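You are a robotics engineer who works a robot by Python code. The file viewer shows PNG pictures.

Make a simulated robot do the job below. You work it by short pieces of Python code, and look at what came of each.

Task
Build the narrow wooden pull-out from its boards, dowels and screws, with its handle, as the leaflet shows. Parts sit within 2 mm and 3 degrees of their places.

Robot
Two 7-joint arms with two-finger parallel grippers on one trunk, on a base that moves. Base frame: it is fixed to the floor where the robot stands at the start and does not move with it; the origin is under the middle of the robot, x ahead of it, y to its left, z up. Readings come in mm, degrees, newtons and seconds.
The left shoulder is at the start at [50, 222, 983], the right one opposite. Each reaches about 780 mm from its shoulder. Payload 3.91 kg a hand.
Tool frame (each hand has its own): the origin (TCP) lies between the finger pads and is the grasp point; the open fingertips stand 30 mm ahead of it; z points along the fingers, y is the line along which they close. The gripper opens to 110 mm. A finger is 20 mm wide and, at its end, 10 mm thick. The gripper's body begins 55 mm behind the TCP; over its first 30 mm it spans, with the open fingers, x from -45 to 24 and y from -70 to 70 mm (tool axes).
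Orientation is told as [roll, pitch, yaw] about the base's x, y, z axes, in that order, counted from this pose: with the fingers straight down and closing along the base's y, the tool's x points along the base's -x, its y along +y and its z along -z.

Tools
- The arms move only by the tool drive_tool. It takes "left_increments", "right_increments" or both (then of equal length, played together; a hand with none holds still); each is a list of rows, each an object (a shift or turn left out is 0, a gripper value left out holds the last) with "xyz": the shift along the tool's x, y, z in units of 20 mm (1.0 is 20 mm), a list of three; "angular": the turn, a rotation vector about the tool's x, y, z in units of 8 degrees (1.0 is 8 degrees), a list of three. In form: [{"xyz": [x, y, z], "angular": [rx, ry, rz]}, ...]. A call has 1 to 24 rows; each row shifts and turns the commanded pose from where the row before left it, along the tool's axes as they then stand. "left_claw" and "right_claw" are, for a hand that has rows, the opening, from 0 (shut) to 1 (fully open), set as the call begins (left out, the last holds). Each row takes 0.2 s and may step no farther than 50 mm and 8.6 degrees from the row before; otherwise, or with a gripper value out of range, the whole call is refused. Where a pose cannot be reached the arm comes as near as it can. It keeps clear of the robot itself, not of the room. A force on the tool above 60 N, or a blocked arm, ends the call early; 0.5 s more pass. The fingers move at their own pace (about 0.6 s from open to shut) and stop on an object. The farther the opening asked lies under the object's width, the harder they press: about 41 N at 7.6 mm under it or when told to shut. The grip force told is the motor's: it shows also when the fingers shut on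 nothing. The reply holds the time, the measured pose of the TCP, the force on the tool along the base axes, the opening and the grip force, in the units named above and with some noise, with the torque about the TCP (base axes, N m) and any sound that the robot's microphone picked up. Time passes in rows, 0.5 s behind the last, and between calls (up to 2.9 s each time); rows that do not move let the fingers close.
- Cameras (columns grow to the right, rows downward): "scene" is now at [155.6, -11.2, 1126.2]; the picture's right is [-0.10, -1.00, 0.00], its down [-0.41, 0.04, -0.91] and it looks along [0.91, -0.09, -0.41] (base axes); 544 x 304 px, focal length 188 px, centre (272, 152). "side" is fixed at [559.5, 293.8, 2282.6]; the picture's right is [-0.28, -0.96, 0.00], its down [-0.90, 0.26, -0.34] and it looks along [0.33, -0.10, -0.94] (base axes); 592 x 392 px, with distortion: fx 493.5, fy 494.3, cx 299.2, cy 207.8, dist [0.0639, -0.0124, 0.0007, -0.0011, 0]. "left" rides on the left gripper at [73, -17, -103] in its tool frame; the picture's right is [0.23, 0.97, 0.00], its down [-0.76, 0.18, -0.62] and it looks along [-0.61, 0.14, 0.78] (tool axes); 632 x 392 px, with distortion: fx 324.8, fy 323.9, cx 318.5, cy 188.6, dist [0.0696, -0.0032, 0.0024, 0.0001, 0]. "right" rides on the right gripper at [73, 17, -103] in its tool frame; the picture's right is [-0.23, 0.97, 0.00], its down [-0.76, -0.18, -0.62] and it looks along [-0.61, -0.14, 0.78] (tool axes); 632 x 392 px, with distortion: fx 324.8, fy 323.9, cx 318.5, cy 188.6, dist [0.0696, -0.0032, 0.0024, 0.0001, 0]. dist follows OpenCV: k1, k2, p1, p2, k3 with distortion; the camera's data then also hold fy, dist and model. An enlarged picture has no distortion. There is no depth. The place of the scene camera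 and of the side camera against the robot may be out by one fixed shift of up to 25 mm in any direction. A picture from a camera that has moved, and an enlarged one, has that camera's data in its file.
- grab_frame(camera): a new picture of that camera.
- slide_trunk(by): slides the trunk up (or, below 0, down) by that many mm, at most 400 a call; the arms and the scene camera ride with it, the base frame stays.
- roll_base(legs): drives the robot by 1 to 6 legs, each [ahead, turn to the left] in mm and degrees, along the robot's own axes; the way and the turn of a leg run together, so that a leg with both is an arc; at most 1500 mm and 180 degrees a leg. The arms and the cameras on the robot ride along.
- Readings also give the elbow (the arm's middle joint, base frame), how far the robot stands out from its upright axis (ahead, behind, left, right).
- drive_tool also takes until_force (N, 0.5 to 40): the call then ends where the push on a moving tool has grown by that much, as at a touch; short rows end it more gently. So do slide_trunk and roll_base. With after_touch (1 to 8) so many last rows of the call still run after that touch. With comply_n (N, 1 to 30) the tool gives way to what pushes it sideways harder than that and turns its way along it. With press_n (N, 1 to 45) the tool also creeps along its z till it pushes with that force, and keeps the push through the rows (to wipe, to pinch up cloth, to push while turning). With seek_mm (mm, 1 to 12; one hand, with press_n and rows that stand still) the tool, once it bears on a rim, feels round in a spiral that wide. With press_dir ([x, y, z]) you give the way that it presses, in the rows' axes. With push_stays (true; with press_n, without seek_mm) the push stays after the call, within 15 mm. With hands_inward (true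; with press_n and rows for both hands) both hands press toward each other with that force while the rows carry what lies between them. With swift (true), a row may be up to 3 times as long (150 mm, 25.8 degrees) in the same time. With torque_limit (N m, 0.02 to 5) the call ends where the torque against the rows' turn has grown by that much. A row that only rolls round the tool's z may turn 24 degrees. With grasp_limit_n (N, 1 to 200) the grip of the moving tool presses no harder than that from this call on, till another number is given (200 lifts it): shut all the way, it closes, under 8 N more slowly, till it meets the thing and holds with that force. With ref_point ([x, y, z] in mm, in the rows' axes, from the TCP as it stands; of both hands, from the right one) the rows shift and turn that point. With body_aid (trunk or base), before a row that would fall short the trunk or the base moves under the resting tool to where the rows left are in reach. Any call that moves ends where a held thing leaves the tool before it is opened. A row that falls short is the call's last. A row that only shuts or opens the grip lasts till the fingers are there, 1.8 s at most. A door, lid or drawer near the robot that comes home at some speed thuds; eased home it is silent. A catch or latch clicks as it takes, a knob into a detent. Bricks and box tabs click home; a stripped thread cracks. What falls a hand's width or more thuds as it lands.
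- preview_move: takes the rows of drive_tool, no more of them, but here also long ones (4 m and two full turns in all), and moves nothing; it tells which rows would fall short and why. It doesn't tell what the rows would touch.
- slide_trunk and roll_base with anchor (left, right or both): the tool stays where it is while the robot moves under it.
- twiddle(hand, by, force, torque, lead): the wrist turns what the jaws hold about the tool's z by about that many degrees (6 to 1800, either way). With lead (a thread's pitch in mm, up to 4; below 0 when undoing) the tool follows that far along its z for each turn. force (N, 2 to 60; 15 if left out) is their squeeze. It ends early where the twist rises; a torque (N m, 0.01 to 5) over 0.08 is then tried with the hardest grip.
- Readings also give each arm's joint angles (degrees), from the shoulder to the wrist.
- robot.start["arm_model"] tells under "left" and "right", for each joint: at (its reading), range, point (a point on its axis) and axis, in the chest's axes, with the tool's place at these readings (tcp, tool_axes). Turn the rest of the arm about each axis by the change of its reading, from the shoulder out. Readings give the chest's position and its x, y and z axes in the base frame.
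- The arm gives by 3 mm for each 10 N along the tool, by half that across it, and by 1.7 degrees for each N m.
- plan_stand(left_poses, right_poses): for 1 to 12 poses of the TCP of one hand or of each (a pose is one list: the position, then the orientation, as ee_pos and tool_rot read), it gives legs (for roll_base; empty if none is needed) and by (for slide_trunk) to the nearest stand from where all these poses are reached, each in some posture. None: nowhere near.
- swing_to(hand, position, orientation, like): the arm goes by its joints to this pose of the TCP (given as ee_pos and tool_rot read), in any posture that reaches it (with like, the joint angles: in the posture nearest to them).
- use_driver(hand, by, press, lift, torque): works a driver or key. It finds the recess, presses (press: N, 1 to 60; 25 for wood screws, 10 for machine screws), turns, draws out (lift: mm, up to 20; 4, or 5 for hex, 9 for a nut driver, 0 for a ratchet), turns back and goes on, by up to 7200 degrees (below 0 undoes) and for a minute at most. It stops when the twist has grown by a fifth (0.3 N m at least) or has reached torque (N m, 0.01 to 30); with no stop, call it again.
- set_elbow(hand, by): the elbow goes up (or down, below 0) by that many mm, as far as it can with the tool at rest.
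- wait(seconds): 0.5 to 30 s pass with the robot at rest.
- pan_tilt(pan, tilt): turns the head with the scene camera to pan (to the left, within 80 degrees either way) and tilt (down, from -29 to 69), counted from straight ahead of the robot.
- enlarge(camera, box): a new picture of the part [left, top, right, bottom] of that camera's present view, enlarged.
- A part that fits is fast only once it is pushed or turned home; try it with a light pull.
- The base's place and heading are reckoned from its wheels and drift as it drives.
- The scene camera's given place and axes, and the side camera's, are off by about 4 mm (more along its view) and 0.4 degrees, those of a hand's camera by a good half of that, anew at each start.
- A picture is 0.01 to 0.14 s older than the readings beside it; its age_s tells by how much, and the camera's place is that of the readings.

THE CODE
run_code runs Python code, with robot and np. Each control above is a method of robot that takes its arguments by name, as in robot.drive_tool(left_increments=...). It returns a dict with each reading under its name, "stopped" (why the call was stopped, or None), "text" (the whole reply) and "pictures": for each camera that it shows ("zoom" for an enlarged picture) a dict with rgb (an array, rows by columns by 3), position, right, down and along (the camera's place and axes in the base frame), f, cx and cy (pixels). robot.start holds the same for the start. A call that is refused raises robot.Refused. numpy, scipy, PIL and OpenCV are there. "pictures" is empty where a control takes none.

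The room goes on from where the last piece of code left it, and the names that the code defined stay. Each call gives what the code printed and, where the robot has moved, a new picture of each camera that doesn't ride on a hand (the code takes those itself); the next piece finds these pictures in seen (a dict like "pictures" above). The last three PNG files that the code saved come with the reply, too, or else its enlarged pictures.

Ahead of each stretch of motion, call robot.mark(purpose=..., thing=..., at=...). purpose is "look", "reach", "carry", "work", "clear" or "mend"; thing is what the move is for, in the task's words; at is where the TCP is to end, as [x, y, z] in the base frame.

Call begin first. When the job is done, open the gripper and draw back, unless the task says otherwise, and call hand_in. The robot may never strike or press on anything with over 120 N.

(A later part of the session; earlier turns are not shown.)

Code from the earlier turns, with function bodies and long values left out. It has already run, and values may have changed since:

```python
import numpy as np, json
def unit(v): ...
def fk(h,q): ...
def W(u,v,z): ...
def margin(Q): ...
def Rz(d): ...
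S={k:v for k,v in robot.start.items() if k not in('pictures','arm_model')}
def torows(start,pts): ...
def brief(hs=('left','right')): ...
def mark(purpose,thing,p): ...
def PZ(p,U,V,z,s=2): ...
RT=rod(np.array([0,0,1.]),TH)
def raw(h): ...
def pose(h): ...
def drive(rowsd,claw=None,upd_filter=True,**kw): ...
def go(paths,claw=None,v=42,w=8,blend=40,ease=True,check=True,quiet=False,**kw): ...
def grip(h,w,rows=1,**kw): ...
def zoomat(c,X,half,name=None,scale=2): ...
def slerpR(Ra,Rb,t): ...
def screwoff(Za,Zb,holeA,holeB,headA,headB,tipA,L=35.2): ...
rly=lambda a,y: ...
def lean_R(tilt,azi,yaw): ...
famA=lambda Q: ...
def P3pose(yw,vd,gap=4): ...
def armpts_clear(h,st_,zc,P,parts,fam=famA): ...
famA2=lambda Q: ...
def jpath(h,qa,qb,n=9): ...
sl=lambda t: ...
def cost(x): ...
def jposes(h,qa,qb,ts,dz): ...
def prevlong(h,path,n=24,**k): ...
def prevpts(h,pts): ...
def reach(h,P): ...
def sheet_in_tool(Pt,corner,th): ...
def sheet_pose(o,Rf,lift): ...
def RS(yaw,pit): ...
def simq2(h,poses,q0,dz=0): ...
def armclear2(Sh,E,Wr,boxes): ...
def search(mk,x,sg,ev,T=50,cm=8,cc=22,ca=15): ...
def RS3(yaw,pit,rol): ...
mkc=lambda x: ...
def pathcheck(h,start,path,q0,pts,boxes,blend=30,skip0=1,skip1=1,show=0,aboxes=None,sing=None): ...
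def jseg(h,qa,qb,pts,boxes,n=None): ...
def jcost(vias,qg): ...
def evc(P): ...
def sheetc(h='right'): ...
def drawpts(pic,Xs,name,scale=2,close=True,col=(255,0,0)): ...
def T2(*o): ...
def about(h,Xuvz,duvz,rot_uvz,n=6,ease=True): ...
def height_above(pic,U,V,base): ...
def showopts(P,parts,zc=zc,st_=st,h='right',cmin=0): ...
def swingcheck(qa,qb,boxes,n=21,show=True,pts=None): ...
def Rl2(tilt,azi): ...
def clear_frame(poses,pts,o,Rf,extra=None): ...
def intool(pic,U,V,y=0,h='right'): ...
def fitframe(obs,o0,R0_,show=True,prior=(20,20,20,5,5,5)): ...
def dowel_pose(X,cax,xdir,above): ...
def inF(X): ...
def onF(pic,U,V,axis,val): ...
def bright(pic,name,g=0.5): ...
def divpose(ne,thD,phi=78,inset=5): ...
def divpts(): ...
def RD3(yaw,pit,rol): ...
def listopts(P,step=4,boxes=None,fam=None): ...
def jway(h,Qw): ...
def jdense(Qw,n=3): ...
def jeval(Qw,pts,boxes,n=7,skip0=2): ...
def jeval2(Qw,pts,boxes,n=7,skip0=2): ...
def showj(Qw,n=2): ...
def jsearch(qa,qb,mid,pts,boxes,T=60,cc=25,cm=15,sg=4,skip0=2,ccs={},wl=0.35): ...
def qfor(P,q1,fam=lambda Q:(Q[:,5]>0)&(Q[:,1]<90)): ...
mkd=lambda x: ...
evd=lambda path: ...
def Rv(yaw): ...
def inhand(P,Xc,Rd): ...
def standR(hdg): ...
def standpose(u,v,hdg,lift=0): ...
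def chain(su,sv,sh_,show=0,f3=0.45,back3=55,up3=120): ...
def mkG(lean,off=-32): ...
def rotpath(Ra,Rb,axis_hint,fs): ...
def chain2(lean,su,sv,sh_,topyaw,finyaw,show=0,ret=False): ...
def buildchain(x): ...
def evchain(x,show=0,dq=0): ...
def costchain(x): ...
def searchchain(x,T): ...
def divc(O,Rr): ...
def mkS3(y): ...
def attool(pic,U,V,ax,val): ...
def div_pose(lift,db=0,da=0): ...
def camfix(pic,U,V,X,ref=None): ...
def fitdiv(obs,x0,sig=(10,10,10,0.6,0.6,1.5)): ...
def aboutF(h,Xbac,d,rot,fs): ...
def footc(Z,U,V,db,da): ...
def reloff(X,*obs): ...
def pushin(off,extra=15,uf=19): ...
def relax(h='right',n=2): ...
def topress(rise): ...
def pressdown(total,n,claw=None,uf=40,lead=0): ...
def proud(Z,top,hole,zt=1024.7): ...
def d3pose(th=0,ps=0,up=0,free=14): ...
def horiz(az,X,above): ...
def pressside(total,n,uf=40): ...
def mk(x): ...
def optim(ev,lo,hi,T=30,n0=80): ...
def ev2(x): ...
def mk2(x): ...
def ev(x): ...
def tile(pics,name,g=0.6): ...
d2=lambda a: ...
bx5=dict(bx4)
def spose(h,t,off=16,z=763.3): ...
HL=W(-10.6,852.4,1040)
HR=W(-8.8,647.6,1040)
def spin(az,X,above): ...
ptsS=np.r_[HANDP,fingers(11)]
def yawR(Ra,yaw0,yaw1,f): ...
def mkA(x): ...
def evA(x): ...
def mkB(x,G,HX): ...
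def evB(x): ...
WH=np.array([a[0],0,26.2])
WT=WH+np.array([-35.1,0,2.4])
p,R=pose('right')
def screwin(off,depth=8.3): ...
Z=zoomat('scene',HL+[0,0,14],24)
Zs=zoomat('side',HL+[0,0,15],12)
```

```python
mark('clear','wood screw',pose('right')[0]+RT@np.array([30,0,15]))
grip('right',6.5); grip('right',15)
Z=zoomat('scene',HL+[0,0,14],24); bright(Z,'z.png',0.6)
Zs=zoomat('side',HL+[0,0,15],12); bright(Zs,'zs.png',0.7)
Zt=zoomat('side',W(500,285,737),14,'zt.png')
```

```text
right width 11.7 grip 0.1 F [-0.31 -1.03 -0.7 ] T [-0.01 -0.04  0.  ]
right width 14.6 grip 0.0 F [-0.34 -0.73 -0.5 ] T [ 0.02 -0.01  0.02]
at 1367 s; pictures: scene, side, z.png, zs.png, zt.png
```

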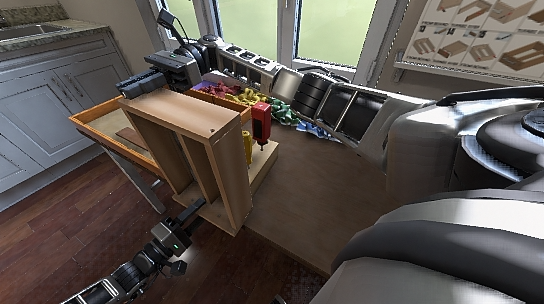

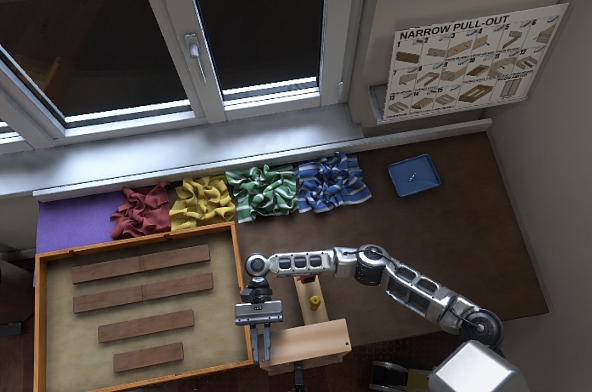

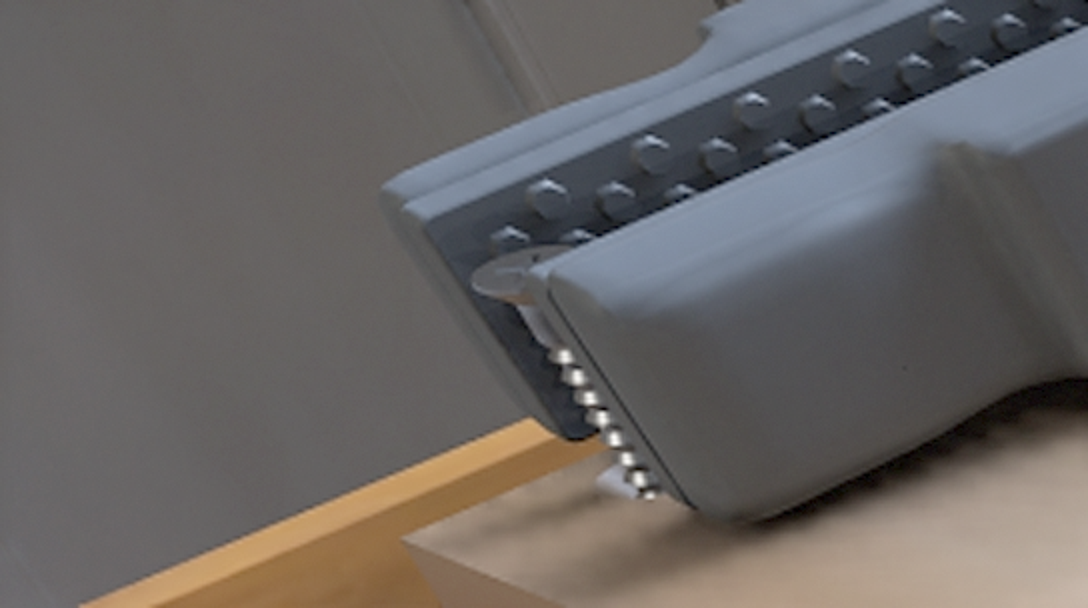

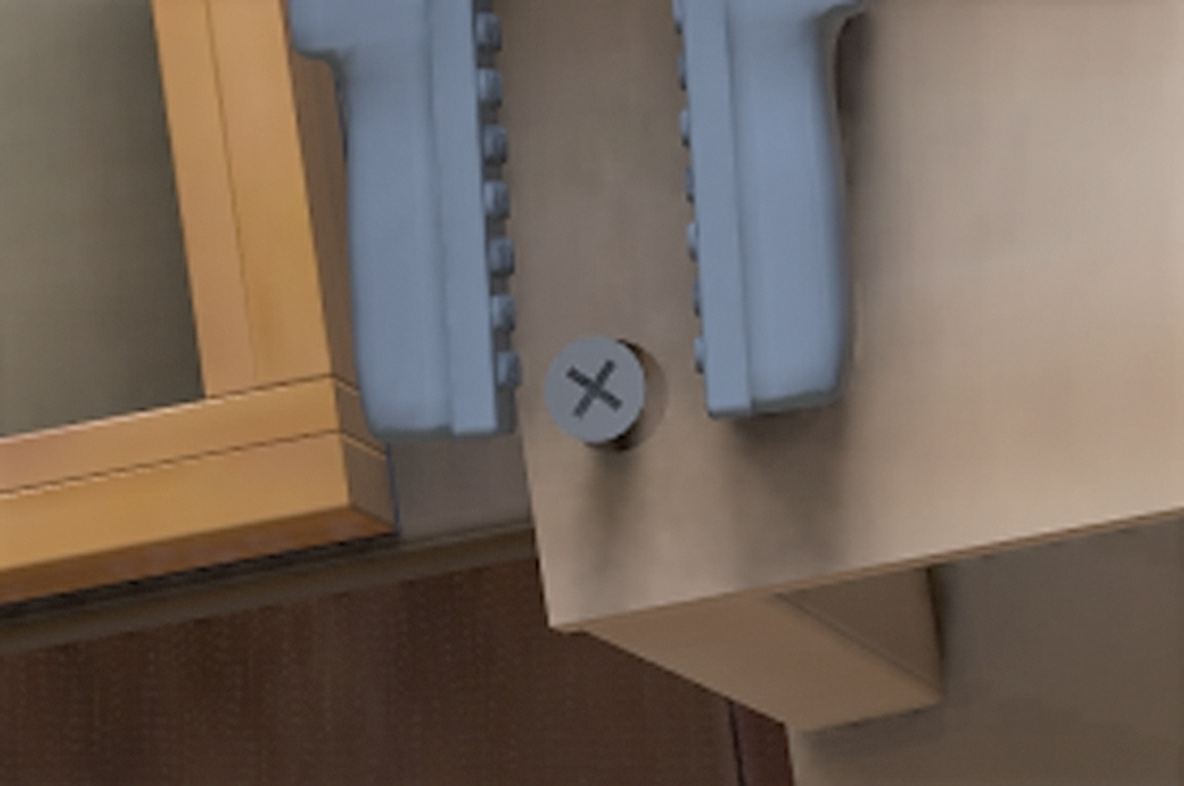

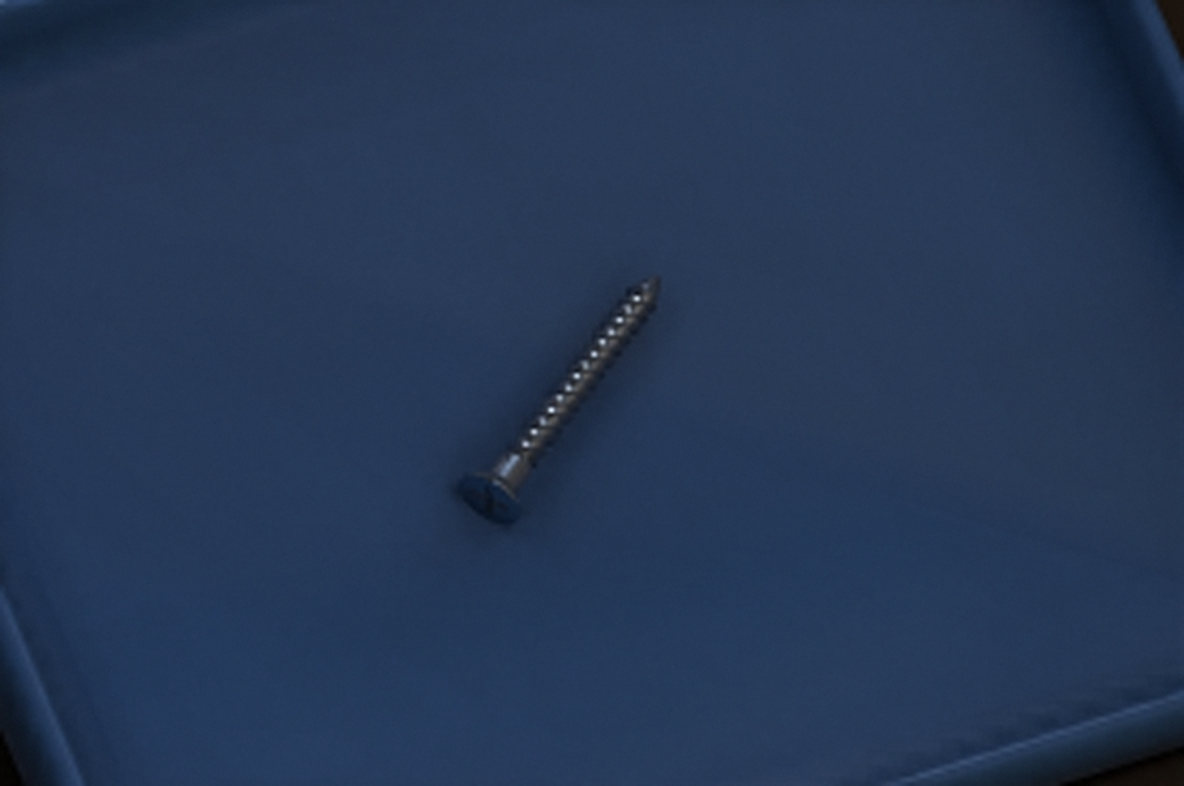

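```python
s2h=PZ(Zt,489,500,737.2)+[-1.3,-1.0,0]; s2t=PZ(Zt,658,277,734.5)+[-1.3,-1.0,0]; print(s2h,s2t)
G=spose(s2h,s2t,15); Gh=(G[0]+[0,0,24],G[1])
p,R=pose('right'); pB=p-R[:,2]*22+[0,0,10]
bx6=dict(bx5); bx6['screwL']=([-15,847,1040],[-6,856,1060])
def mkC(x): return [(pB,R),(W(*x[0:3]),Rz(x[4])@slerpR(R,G[1],x[3])),(W(*x[5:8]),Rz(x[9])@slerpR(R,G[1],x[8])),(W(495,335,840),slerpR(R,G[1],x[10])),Gh]
def evC(x):
    o=pathcheck('right',(p,R),mkC(x)+[G],S['right_joint angles'],ptsS,bx5,skip0=3); j=np.abs(np.diff(o[4],axis=0)).max()
    return min(o[0],o[1]-4,o[2]-15,12)-0.3*max(0,len(o[4])-42)-0.3*max(0,j-16),o
xc=optim(evC,np.array([120,700,1050,0,-20,300,460,900,0.5,-30,0.9]),np.array([260,830,1100,0.5,20,470,640,1000,1,30,1]),T=35,n0=60)
oC=pathcheck('right',(p,R),mkC(xc)+[G],S['right_joint angles'],ptsS,bx5,skip0=3,show=10)
def evD(x):
    o=pathcheck('right',G,mkB(x,G,HR),oC[4][-1],ptsS,bx5,skip0=3); j=np.abs(np.diff(o[4],axis=0)).max(); m=margin(o[4][3:]).min()
    return min(m,o[1]-4,o[2]-12,12)-0.25*max(0,len(o[4])-38)-0.3*max(0,j-18),o
xD=optim(evD,np.array([0,340,280,870,0,-70,110,540,1045,0.4,-30]),np.array([12,480,560,990,0.6,50,280,700,1110,1,30]),T=55,n0=100)
oD=pathcheck('right',G,mkB(xD,G,HR),oC[4][-1],ptsS,bx5,skip0=3,show=14)
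```

```text
[488.12 298.34 737.2 ] [512.04 272.42 734.5 ]
[12.0, 12.0, 12.0] [ 157.05  806.98 1085.07    0.32   -1.79  403.43  460.5   906.7     1.     18.24    0.96]
   [  36.  845. 1063.] [ 70.  29. -53.  51. 145. -92. 100.] E [ 173.  545. 1041.] 19
   [ 114.  821. 1078.] [ 79.  39. -57.  52. 137. -96. 109.] E [ 207.  514. 1083.] 19
   [ 192.  758. 1060.] [  83.   52.  -62.   60.  127. -100.  112.] E [ 238.  457. 1103.] 15
   [ 238.  693. 1026.] [  81.   64.  -64.   70.  121. -102.  108.] E [ 254.  397. 1104.] 13
   [285. 627. 992.] [  78.   75.  -67.   77.  113. -101.  103.] E [ 257.  341. 1107.] 14
   [344. 545. 950.] [ 74.  87. -70.  83. 103. -95.  94.] E [ 248.  279. 1116.] 20
   [390. 479. 916.] [ 70.  95. -74.  85.  95. -86.  87.] E [ 235.  240. 1127.] 29
   [438. 413. 882.] [ 66.  99. -81.  75.  98. -78.  80.] E [ 229.  226. 1132.] 37
   [493. 332. 834.] [ 62.  93. -91.  48. 113. -72.  66.] E [ 239.  249. 1117.] 43
   [498. 287. 763.] [  51.   86. -105.   37.  136.  -59.   54.] E [ 245.  271. 1091.] 28
{'shelf': 21, 'red': 35, 'sL': 37, 'sh': 36, 'sill': 26, 'cloths': 21, 'backb': 24} arm 34 margin 13 n 40
[np.float64(11.3), 11.2, 11.2] [   0.33  346.2   280.    884.59    0.27  -38.16  110.    553.95 1104.51    0.4     8.71]
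   [495. 288. 785.] [  56.   91. -103.   43.  128.  -60.   58.] E [ 241.  255. 1107.] 36
   [452. 287. 830.] [ 60. 104. -97.  61. 123. -65.  71.] E [ 216.  203. 1144.] 41
   [394. 283. 860.] [ 61. 116. -97.  76. 130. -67.  81.] E [ 182.  160. 1172.] 31
   [339. 291. 892.] [ 61. 126. -96.  89. 135. -69.  88.] E [ 145.  131. 1195.] 21
   [301. 332. 926.] [ 59. 129. -87.  99. 134. -72.  92.] E [ 136.  129. 1209.] 18
   [265. 374. 960.] [ 57. 129. -78. 108. 135. -76.  96.] E [ 135.  132. 1217.] 18
   [228. 417. 994.] [ 56. 127. -67. 114. 137. -80. 101.] E [ 145.  140. 1217.] 20
   [ 192.  459. 1028.] [ 55. 121. -56. 117. 139. -85. 108.] E [ 167.  157. 1209.] 25
   [ 155.  501. 1062.] [ 52. 111. -41. 118. 140. -90. 117.] E [ 201.  192. 1188.] 24
   [ 119.  544. 1096.] [  49.   89.  -22.  115.  136. -101.  134.] E [ 245.  268. 1123.] 14
   [  93.  576. 1099.] [ 47.  79. -21. 112. 140. -98. 132.] E [ 252.  305. 1089.] 17
   [  74.  600. 1093.] [ 42.  73. -21. 110. 145. -92. 124.] E [ 251.  321. 1063.] 19
   [  54.  624. 1087.] [ 38.  65. -22. 106. 149. -89. 117.] E [ 243.  347. 1026.] 15
   [  18.  647. 1069.] [ 35.  56. -24. 105. 149. -84. 112.] E [225. 374. 986.] 15
{'sR': 42, 'sh': 39, 'backb': 27} arm 41 margin 12 n 40
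at 1367 s; pictures: none, as the robot has not moved
```

```python
mark('reach','wood screw',G[0])
go({'right':mkC(xc)},v=43,w=8.2,blend=25)
Hc=zoomat('right',W(499,287,736),70,'hc.png')
Z=zoomat('scene',HL+[0,0,10],20); bright(Z,'z.png',0.6)
```

```text
right: uvz [497.15 290.78 785.86] z_ax [-0. -0. -1.] x_ax [-0.68  0.73 -0.  ] F [ 0.37  0.33 -0.3 ] T [-0.01 -0.02  0.01] w 14.6 g 0.1
    q [47.0, 90.3, -93.9, 42.4, 128.4, -60.8, 57.7] elbow [ 240.57  258.56 1104.  ]
at 1373 s; pictures: scene, side, hc.png, z.png
```

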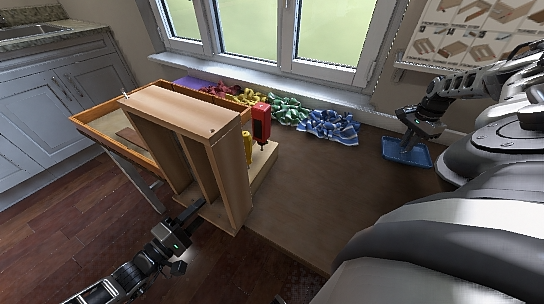

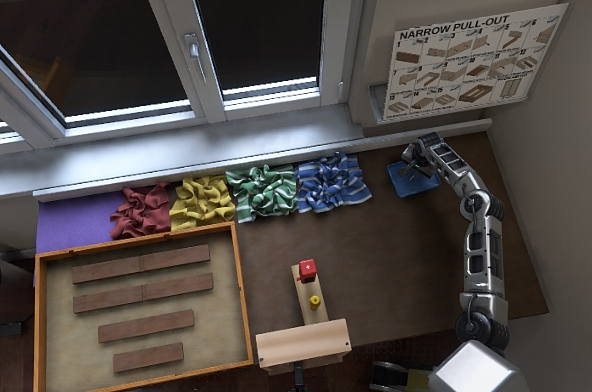

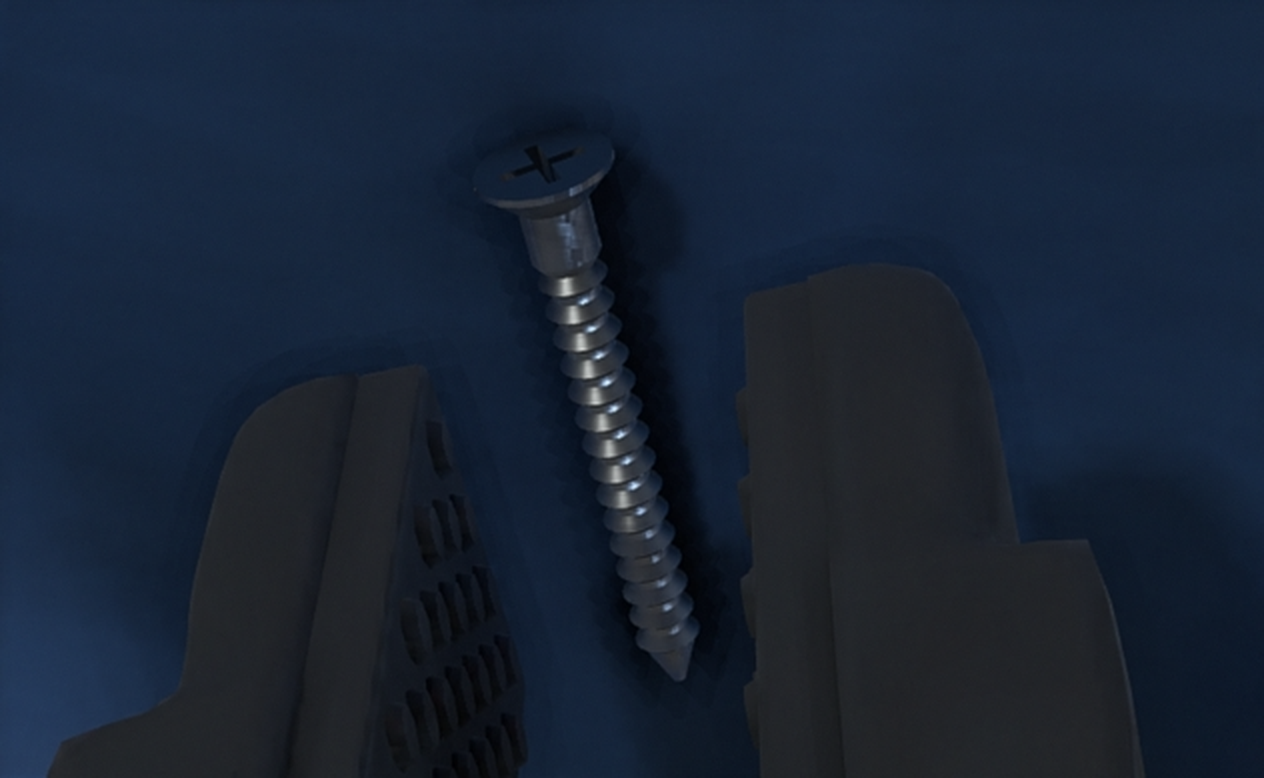

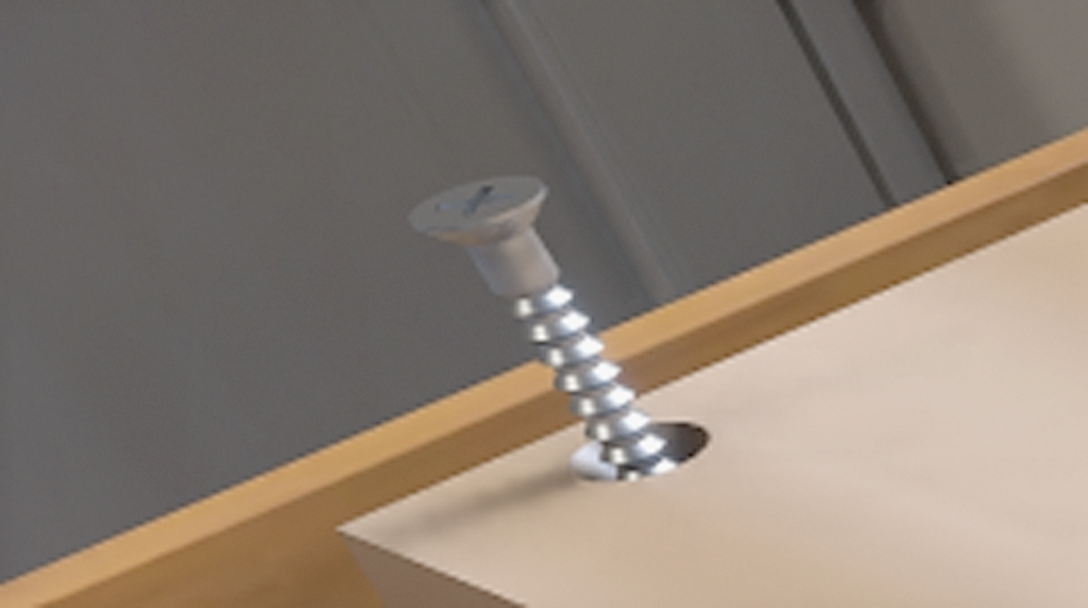

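```python
print('left screw proud',height_above(Z,479,205,PZ(Z,640,450,1039.7)))
h2=PZ(Hc,543,165,737.3); t2=PZ(Hc,682,682,734.8); print(h2,t2,np.linalg.norm(h2-t2))
G=spose(h2,t2,15.0)
p,R=pose('right')
pts=[(p+(G[0]+[0,0,6]-p)*f,slerpR(R,G[1],min(1,f*2))) for f in np.linspace(0,1,5)[1:]]+[(G[0]+[0,0,k],G[1]) for k in (4,2.5,1,-0.5,-2,-3.5)]
r=drive({'right':torows((p,R),pts)},{'right':11},until_force=2.5); brief(['right'])
Hc=zoomat('right',W(495,291,736),70,'hc0.png')
```

```text
left screw proud (np.float64(17.628092300593025), np.float64(0.9072084662154586))
[488.02 296.71 737.3 ] [511.92 270.48 734.8 ] 35.575470613113154
STOPPED stopped in row 9 (right hand): the force on the tool changed by as much as was asked; the 
right: uvz [499.88 284.7  764.28] z_ax [-0. -0. -1.] x_ax [-0.67  0.74  0.  ] F [-0.18 -0.22  0.3 ] T [-0.02  0.03  0.04] w 10.5 g 0.1
    q [42.9, 86.0, -96.0, 35.7, 135.9, -59.6, 53.8] elbow [ 247.45  271.32 1087.7 ]
at 1378 s; pictures: scene, side, hc0.png
```

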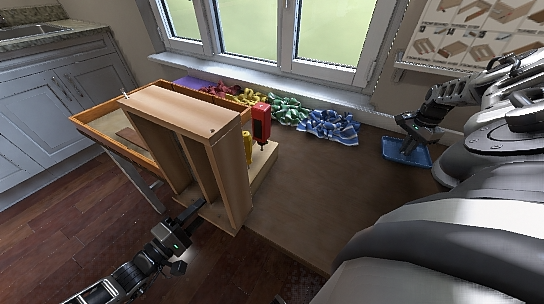

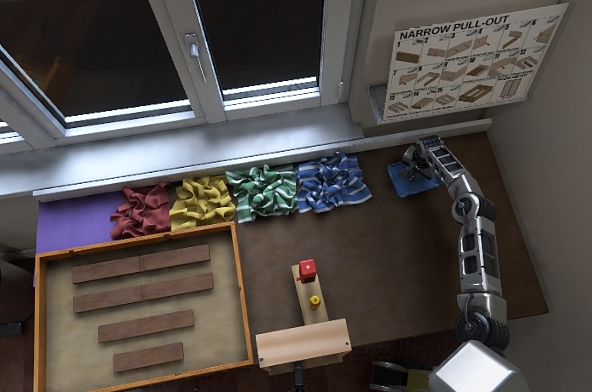

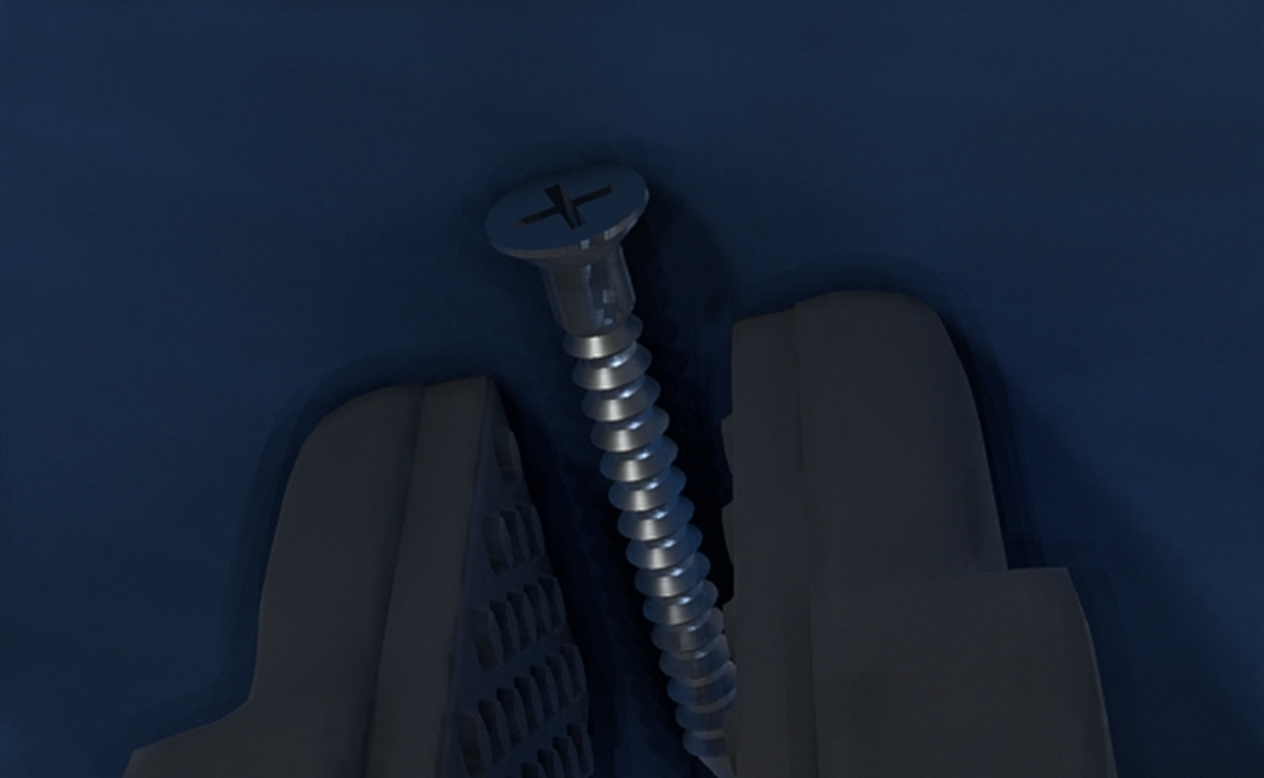

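```python
p,R=pose('right')
r=drive({'right':torows((p,R),[(p+[0,0,-0.3],R)])+[{}]*2},{'right':0}); brief(['right'])
Hc=zoomat('right',W(495,291,736),70,'hc.png')
```

```text
right: uvz [500.15 284.3  764.41] z_ax [-0. -0. -1.] x_ax [-0.67  0.74 -0.  ] F [0.09 0.11 1.  ] T [-0.01 -0.02 -0.02] w 2.5 g 41.3
    q [42.9, 86.1, -96.0, 35.7, 135.8, -59.6, 53.8] elbow [ 245.54  273.56 1088.3 ]
at 1381 s; pictures: scene, side, hc.png
```

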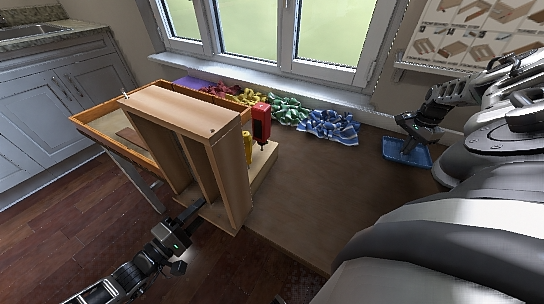

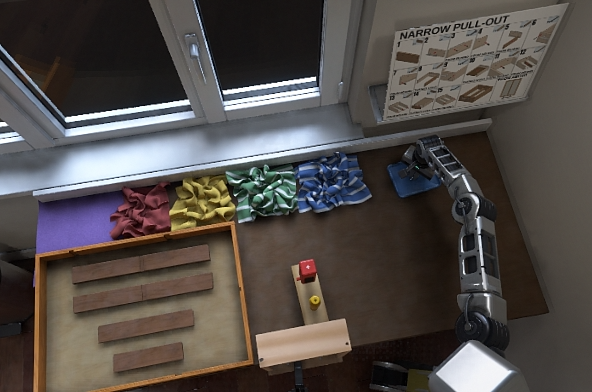

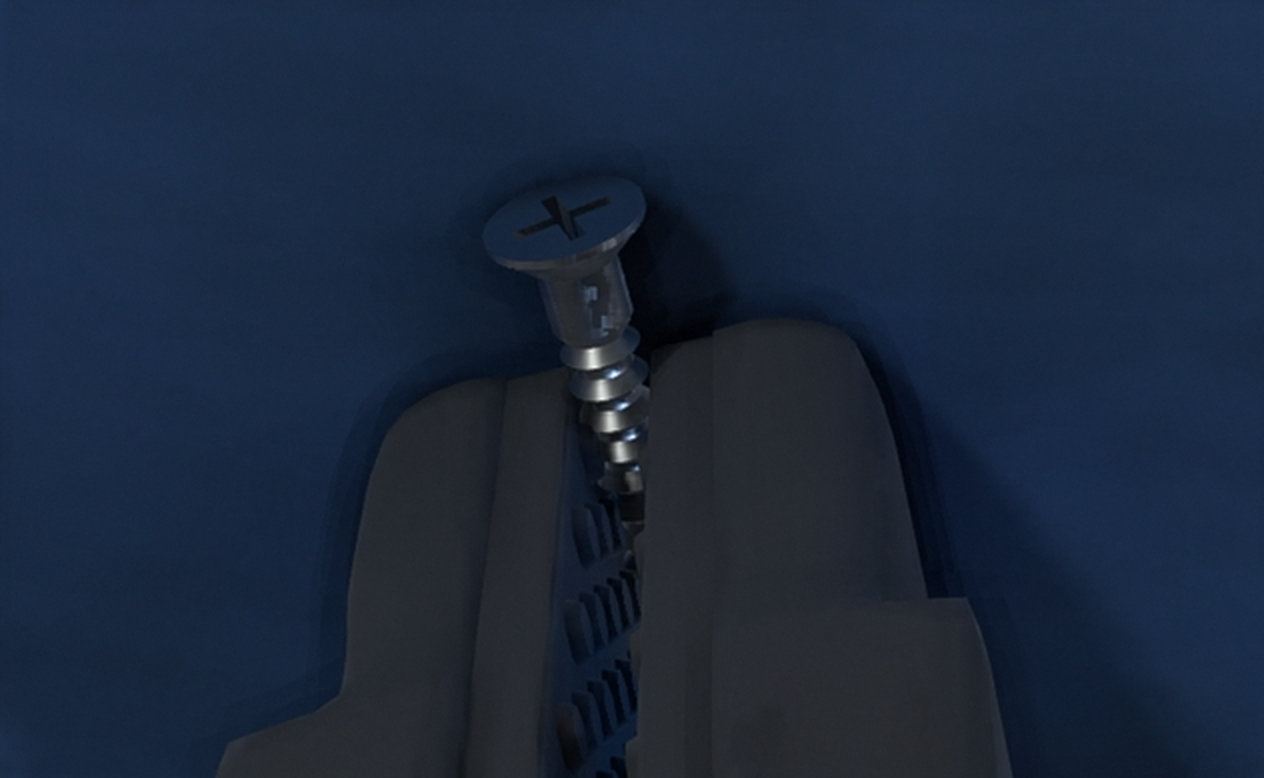

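```python
p,R=pose('right')
a=attool(Hc,563,218,2,26.2); print(a)
WH=np.array([a[0],0,26.2]); WT=WH+np.array([-35.1,0,2.4])
HR=W(-9.8,646.5,1039.2)
path=mkB(xD,(p,R),HR)
o=pathcheck('right',(p,R),path,S['right_joint angles'],ptsS,bx5,skip0=3); print(np.round(o[:4]))
if o[0]>6 and o[1]>10:
    mark('carry','wood screw',path[-1][0]+[0,0,-12])
    go({'right':path},v=42,w=8,blend=30)
    Z=zoomat('scene',HR+[0,0,22],34); bright(Z,'z.png',0.6)
    Zs=zoomat('side',HR+[0,0,15],12); bright(Zs,'zs.png',0.7)
else: o=pathcheck('right',(p,R),path,S['right_joint angles'],ptsS,bx5,skip0=3,show=14)
```

```text
[18.49 -0.   26.2 ]
[-21.  22.  39.  40.]
   [497. 285. 786.] [ 47.  91. -95.  42. 130. -61.  58.] E [ 241.  257. 1107.] 34
   [453. 285. 830.] [ 49. 104. -92.  61. 129. -63.  69.] E [ 219.  210. 1153.] 35
   [394. 282. 860.] [ 51. 116. -94.  76. 137. -64.  77.] E [ 187.  172. 1188.] 27
   [339. 290. 892.] [ 52. 126. -94.  89. 143. -65.  83.] E [ 152.  145. 1215.] 21
   [302. 332. 926.] [ 49. 129. -85.  99. 141. -68.  87.] E [ 140.  144. 1234.] 18
   [265. 374. 960.] [ 48. 131. -75. 108. 141. -71.  91.] E [ 136.  147. 1244.] 16
   [228. 417. 994.] [ 46. 130. -65. 114. 142. -75.  96.] E [ 141.  153. 1248.] 17
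   [ 192.  459. 1028.] [ 44. 126. -52. 117. 144. -80. 102.] E [ 157.  167. 1244.] 20
   [ 155.  501. 1062.] [ 39. 118. -35. 118. 146. -84. 110.] E [ 186.  193. 1229.] 18
   [ 119.  544. 1096.] [ 20. 104.  -3. 116. 145. -91. 122.] E [ 226.  243. 1195.] 19
   [  93.  575. 1098.] [ -2. 104.  14. 112. 155. -85. 113.] E [ 236.  271. 1195.] 9
   [  73.  599. 1090.] [-32. 101.  38. 110. 162. -81. 104.] E [ 248.  295. 1167.] 2
   [  54.  623. 1083.] [-63. 103.  61. 106. 171. -79.  92.] E [ 255.  326. 1149.] -7
   [  18.  646. 1064.] [-68. 112.  54. 106. 185. -75.  74.] E [ 254.  372. 1158.] -21
{'sR': 37, 'sh': 34, 'backb': 22} arm 39 margin -21 n 40
at 1381 s; pictures: none, as the robot has not moved
```

```python
def swiv(h,q,deg):
    q=np.array(q,float)
    for k in range(6):
        x,Rr,P_,A_=fk(h,q); J=np.r_[np.cross(A_,x-P_).T/300,A_.T]; n=np.linalg.svd(J)[2][-1]
        ax=unit(P_[5]-P_[1]); w=(A_[:3].T@n[:3])@ax; q=q+n/w*deg/6
    return q
q0=S['right_joint angles']; QS=[swiv('right',q0,d) for d in (-7,7)]; print(np.round(QS))
def evD(x):
    sc=[]
    for q in QS:
        o=pathcheck('right',(p,R),mkB(x,(p,R),HR),q,ptsS,bx5,skip0=3); j=np.abs(np.diff(o[4],axis=0)).max(); m=margin(o[4][3:]).min()
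        sc.append(min(m,o[1]-4,o[2]-12,11)-0.25*max(0,len(o[4])-38)-0.3*max(0,j-18))
    return min(sc),o
xD=optim(evD,np.array([0,340,280,870,0,-70,100,540,1045,0.3,-30]),np.array([12,480,600,990,0.6,50,280,740,1110,1,30]),T=110,n0=120)
for q in QS+[q0]:
    o=pathcheck('right',(p,R),mkB(xD,(p,R),HR),q,ptsS,bx5,skip0=3); print(np.round(o[:4]),o[4][-1].round())
o=pathcheck('right',(p,R),mkB(xD,(p,R),HR),q0,ptsS,bx5,skip0=3,show=14)
```

```text
[[  70.   85. -130.   36.  143.  -58.   52.]
 [  13.   86.  -60.   36.  128.  -61.   55.]]
[np.float64(7.8), np.float64(7.7), np.float64(7.7)] [   1.89  373.94  546.25  918.7     0.6   -37.01  192.88  656.85 1063.54    0.85  -11.04]
[ 8. 13. 31. 36.] [ 37.  61. -30. 107. 153. -80. 106.]
[ 9. 13. 31. 36.] [ 37.  61. -30. 107. 153. -80. 107.]
[ 8. 13. 31. 36.] [ 37.  61. -30. 107. 153. -80. 106.]
   [497. 285. 786.] [ 47.  91. -95.  42. 130. -61.  58.] E [ 242.  257. 1107.] 34
   [476. 326. 826.] [ 52.  95. -88.  50. 125. -70.  65.] E [ 236.  242. 1124.] 39
   [459. 363. 842.] [ 54.  95. -85.  52. 127. -75.  69.] E [ 237.  243. 1124.] 37
   [433. 418. 865.] [ 57.  94. -82.  54. 133. -80.  75.] E [ 239.  248. 1122.] 31
   [408. 473. 888.] [ 59.  92. -80.  57. 140. -83.  81.] E [ 241.  255. 1118.] 24
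   [391. 509. 903.] [ 60.  91. -79.  59. 146. -82.  85.] E [ 243.  261. 1115.] 18
   [358. 556. 932.] [ 62.  89. -78.  64. 152. -82.  89.] E [ 245.  268. 1112.] 12
   [312. 584. 968.] [ 64.  88. -75.  70. 153. -86.  92.] E [ 247.  273. 1112.] 11
   [ 266.  612. 1005.] [ 68.  85. -72.  75. 155. -89.  94.] E [ 250.  289. 1108.] 9
   [ 236.  631. 1029.] [ 65.  81. -65.  77. 155. -90.  97.] E [ 253.  305. 1101.] 9
   [ 186.  653. 1062.] [ 60.  75. -53.  81. 156. -92. 101.] E [ 255.  332. 1084.] 8
   [ 122.  649. 1070.] [ 46.  71. -37.  92. 156. -89. 104.] E [ 250.  336. 1055.] 8
   [  79.  644. 1074.] [ 39.  67. -30.  99. 156. -86. 106.] E [ 245.  344. 1033.] 8
   [  18.  646. 1064.] [ 37.  61. -30. 107. 153. -80. 106.] E [ 235.  361. 1006.] 11
{'shelf': 28, 'sR': 35, 'sh': 31, 'sill': 28, 'cloths': 13, 'backb': 20} arm 31 margin 8 n 36
at 1381 s; pictures: none, as the robot has not moved
```

```python
path=mkB(xD,(p,R),HR)
mark('carry','wood screw',path[-1][0]+[0,0,-12])
go({'right':path},v=38,w=7,blend=30)
Z=zoomat('scene',HR+[0,0,22],36); bright(Z,'z.png',0.6)
Zs=zoomat('side',HR+[0,0,15],12); bright(Zs,'zs.png',0.7)
```

```text
right: uvz [  16.82  646.7  1065.03] z_ax [-1.    0.03 -0.07] x_ax [-0.07  0.    1.  ] F [-0.11  0.09  0.  ] T [0.03 0.   0.  ] w 2.5 g 41.3
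    q [50.6, 67.9, -50.1, 106.8, 161.6, -76.3, 97.5] elbow [ 250.93  356.58 1050.4 ]
at 1386 s; pictures: scene, side, z.png, zs.png
```

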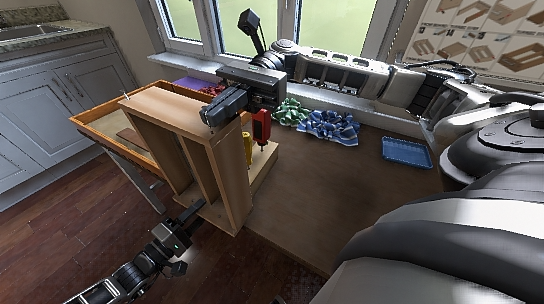

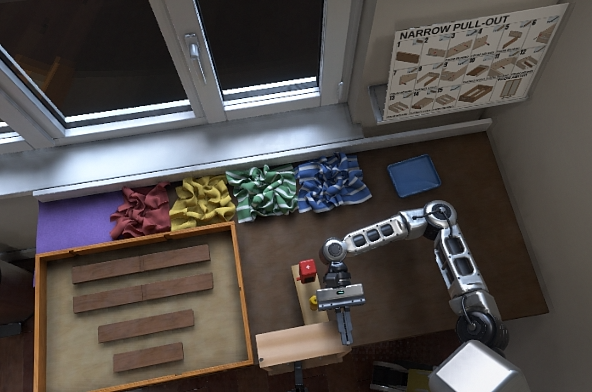

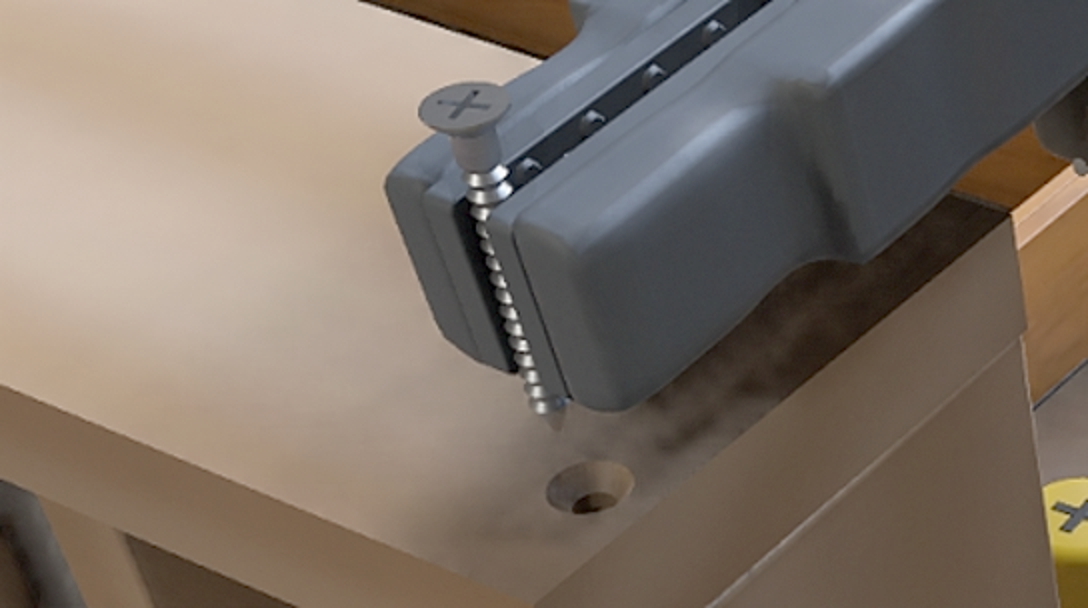

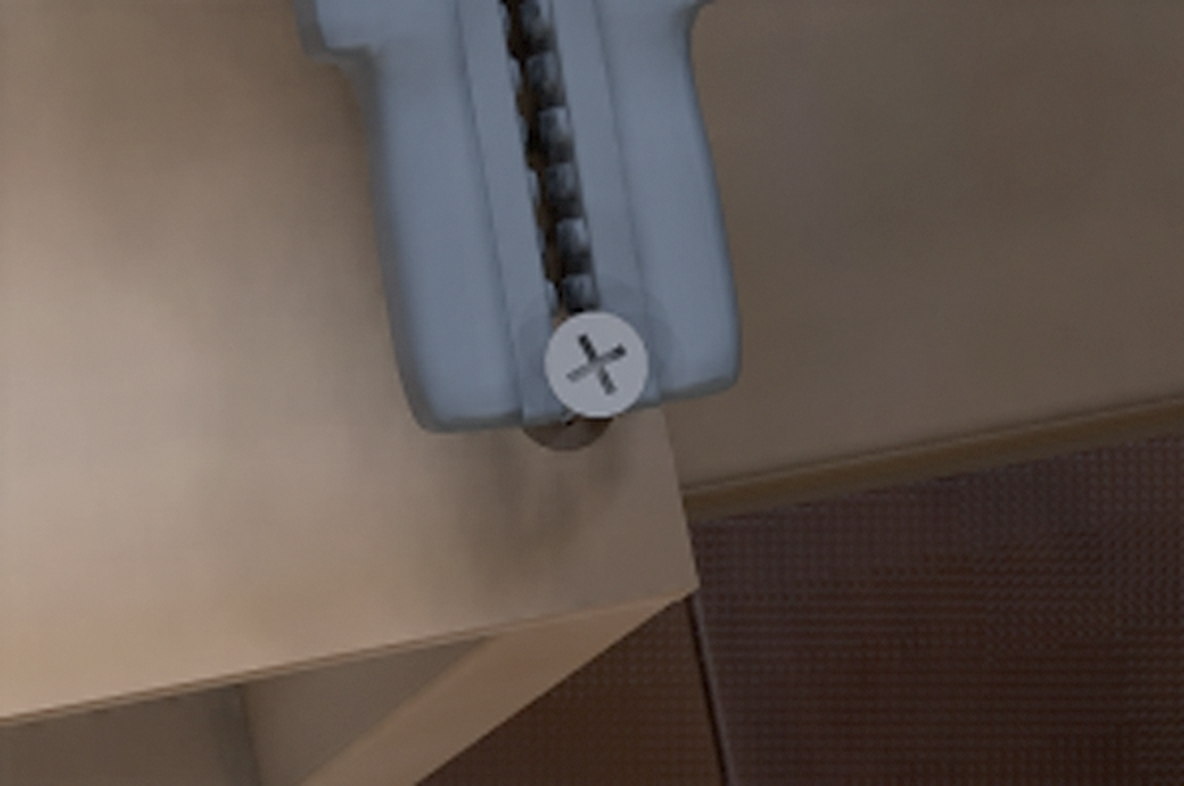

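```python
Hh,Hd,Tp=screwoff(Z,Zs,(590,487),(565,398),(465,105),(597,364),(557,432))
off=RT.T@(Tp-Hh)
r=screwin(off,depth=5.6)
Z=zoomat('scene',HR+[0,0,16],30); bright(Z,'z.png',0.6)
Zs=zoomat('side',HR+[0,0,15],12); bright(Zs,'zs.png',0.7)
```

```text
hole [  -9.27  647.17 1039.54] [0.33, 0.33] head-hole [-0.49  1.69 41.73] [0.4, 0.4] tip-hole [-1.03  1.74  6.53]
STOPPED stopped in row 8 (right hand): the force on the tool changed by as much as was asked; the 
right: uvz [  18.54  644.11 1053.81] z_ax [-1.    0.03 -0.07] x_ax [-0.07 -0.    1.  ] F [-0.33  0.37 -0.2 ] T [ 0.03  0.01 -0.03] w 2.5 g 40.8
    q [39.6, 64.4, -37.3, 106.8, 156.3, -78.5, 101.1] elbow [ 240.87  350.15 1024.3 ]
depth 5.467932905596626
at 1391 s; pictures: scene, side, z.png, zs.png
```

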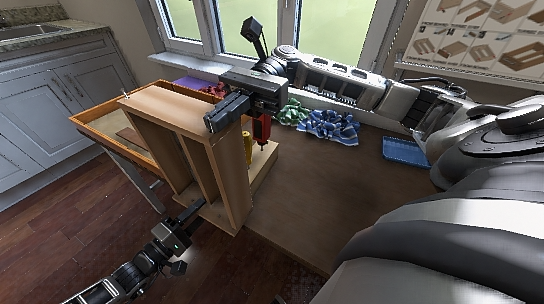

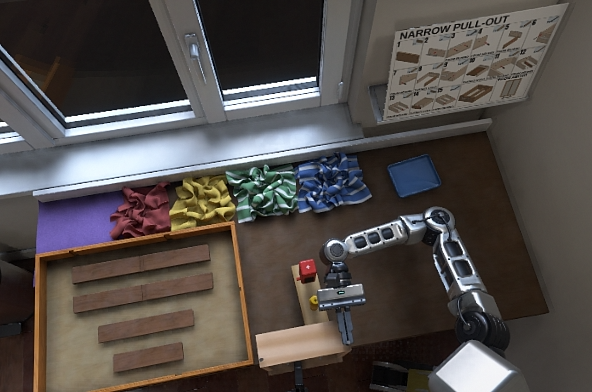

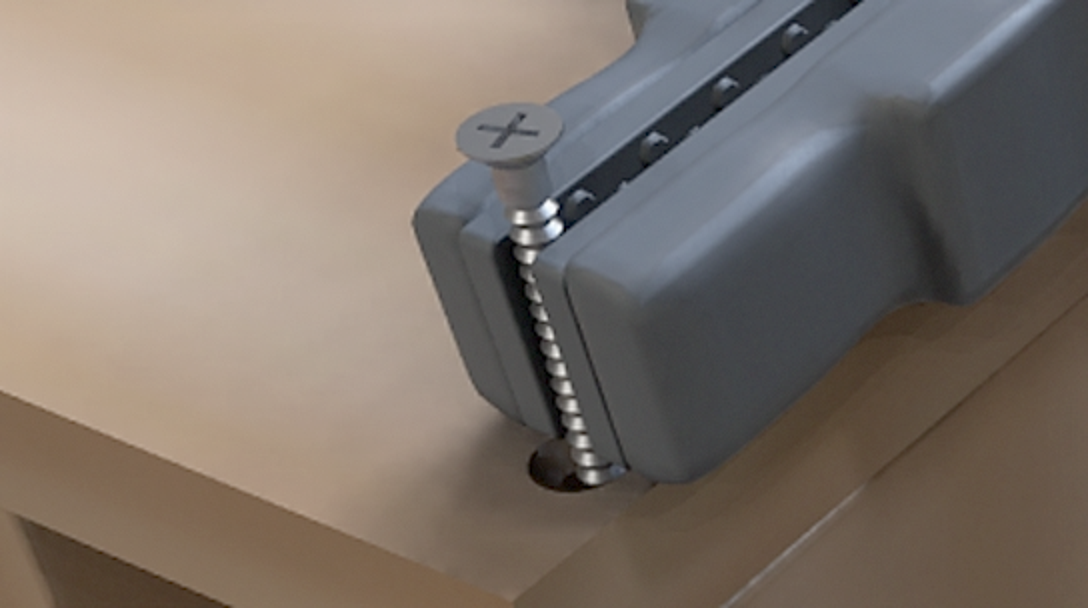

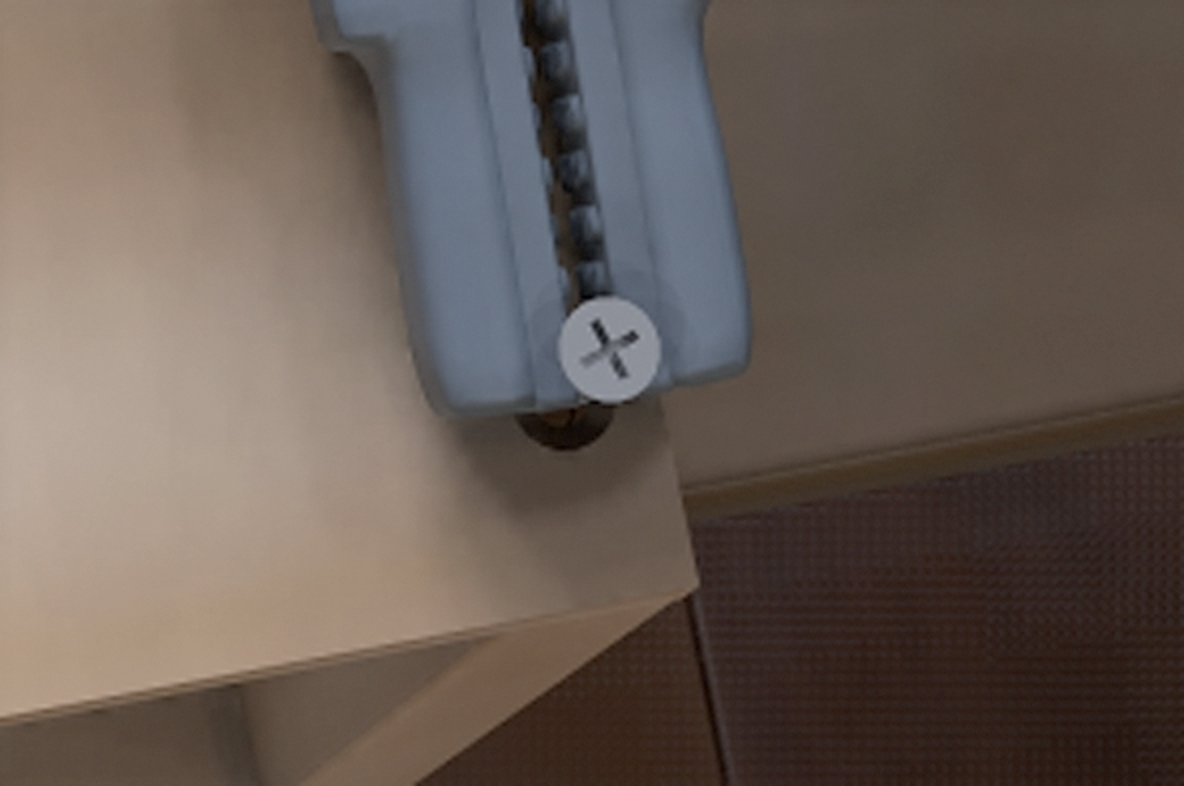

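```python
Hh,Hd,Tp=screwoff(Z,Zs,(581,460),(565,398),(510,131),(610,349),None)
o_=RT.T@(Hd-Hh)+np.array([-0.4,0.05,0]); depth=35.2-o_[2]; free=-WT[0]-10; print(o_,depth,free)
p,R=pose('right'); dz=min(1.5,max(0,free-depth-0.5)); d=RT@np.array([-o_[0],-o_[1],0])
r=drive({'right':torows((p,R),[(p+d*0.6,R),(p+d+[0,0,-dz/2],R),(p+d+[0,0,-dz],R)])},until_force=5); brief(['right'])
Z=zoomat('scene',HR+[0,0,16],30); bright(Z,'z.png',0.6)
Zs=zoomat('side',HR+[0,0,15],12); bright(Zs,'zs.png',0.7)
```

```text
hole [  -9.3   647.2  1039.64] [0.36, 0.36] head-hole [ 1.17 -0.83 30.3 ] [0.38, 0.38] tip-hole None
[ 0.77 -0.78 30.3 ] 4.902102687079108 6.6070554544338265
right: uvz [  17.69  644.77 1052.96] z_ax [-1.    0.03 -0.07] x_ax [-0.07 -0.    1.  ] F [0.3  0.03 0.2 ] T [ 0.   -0.02  0.03] w 2.5 g 41.0
    q [39.6, 64.2, -37.5, 106.7, 156.2, -78.5, 101.1] elbow [ 239.98  355.59 1019.6 ]
at 1394 s; pictures: scene, side, z.png, zs.png
```

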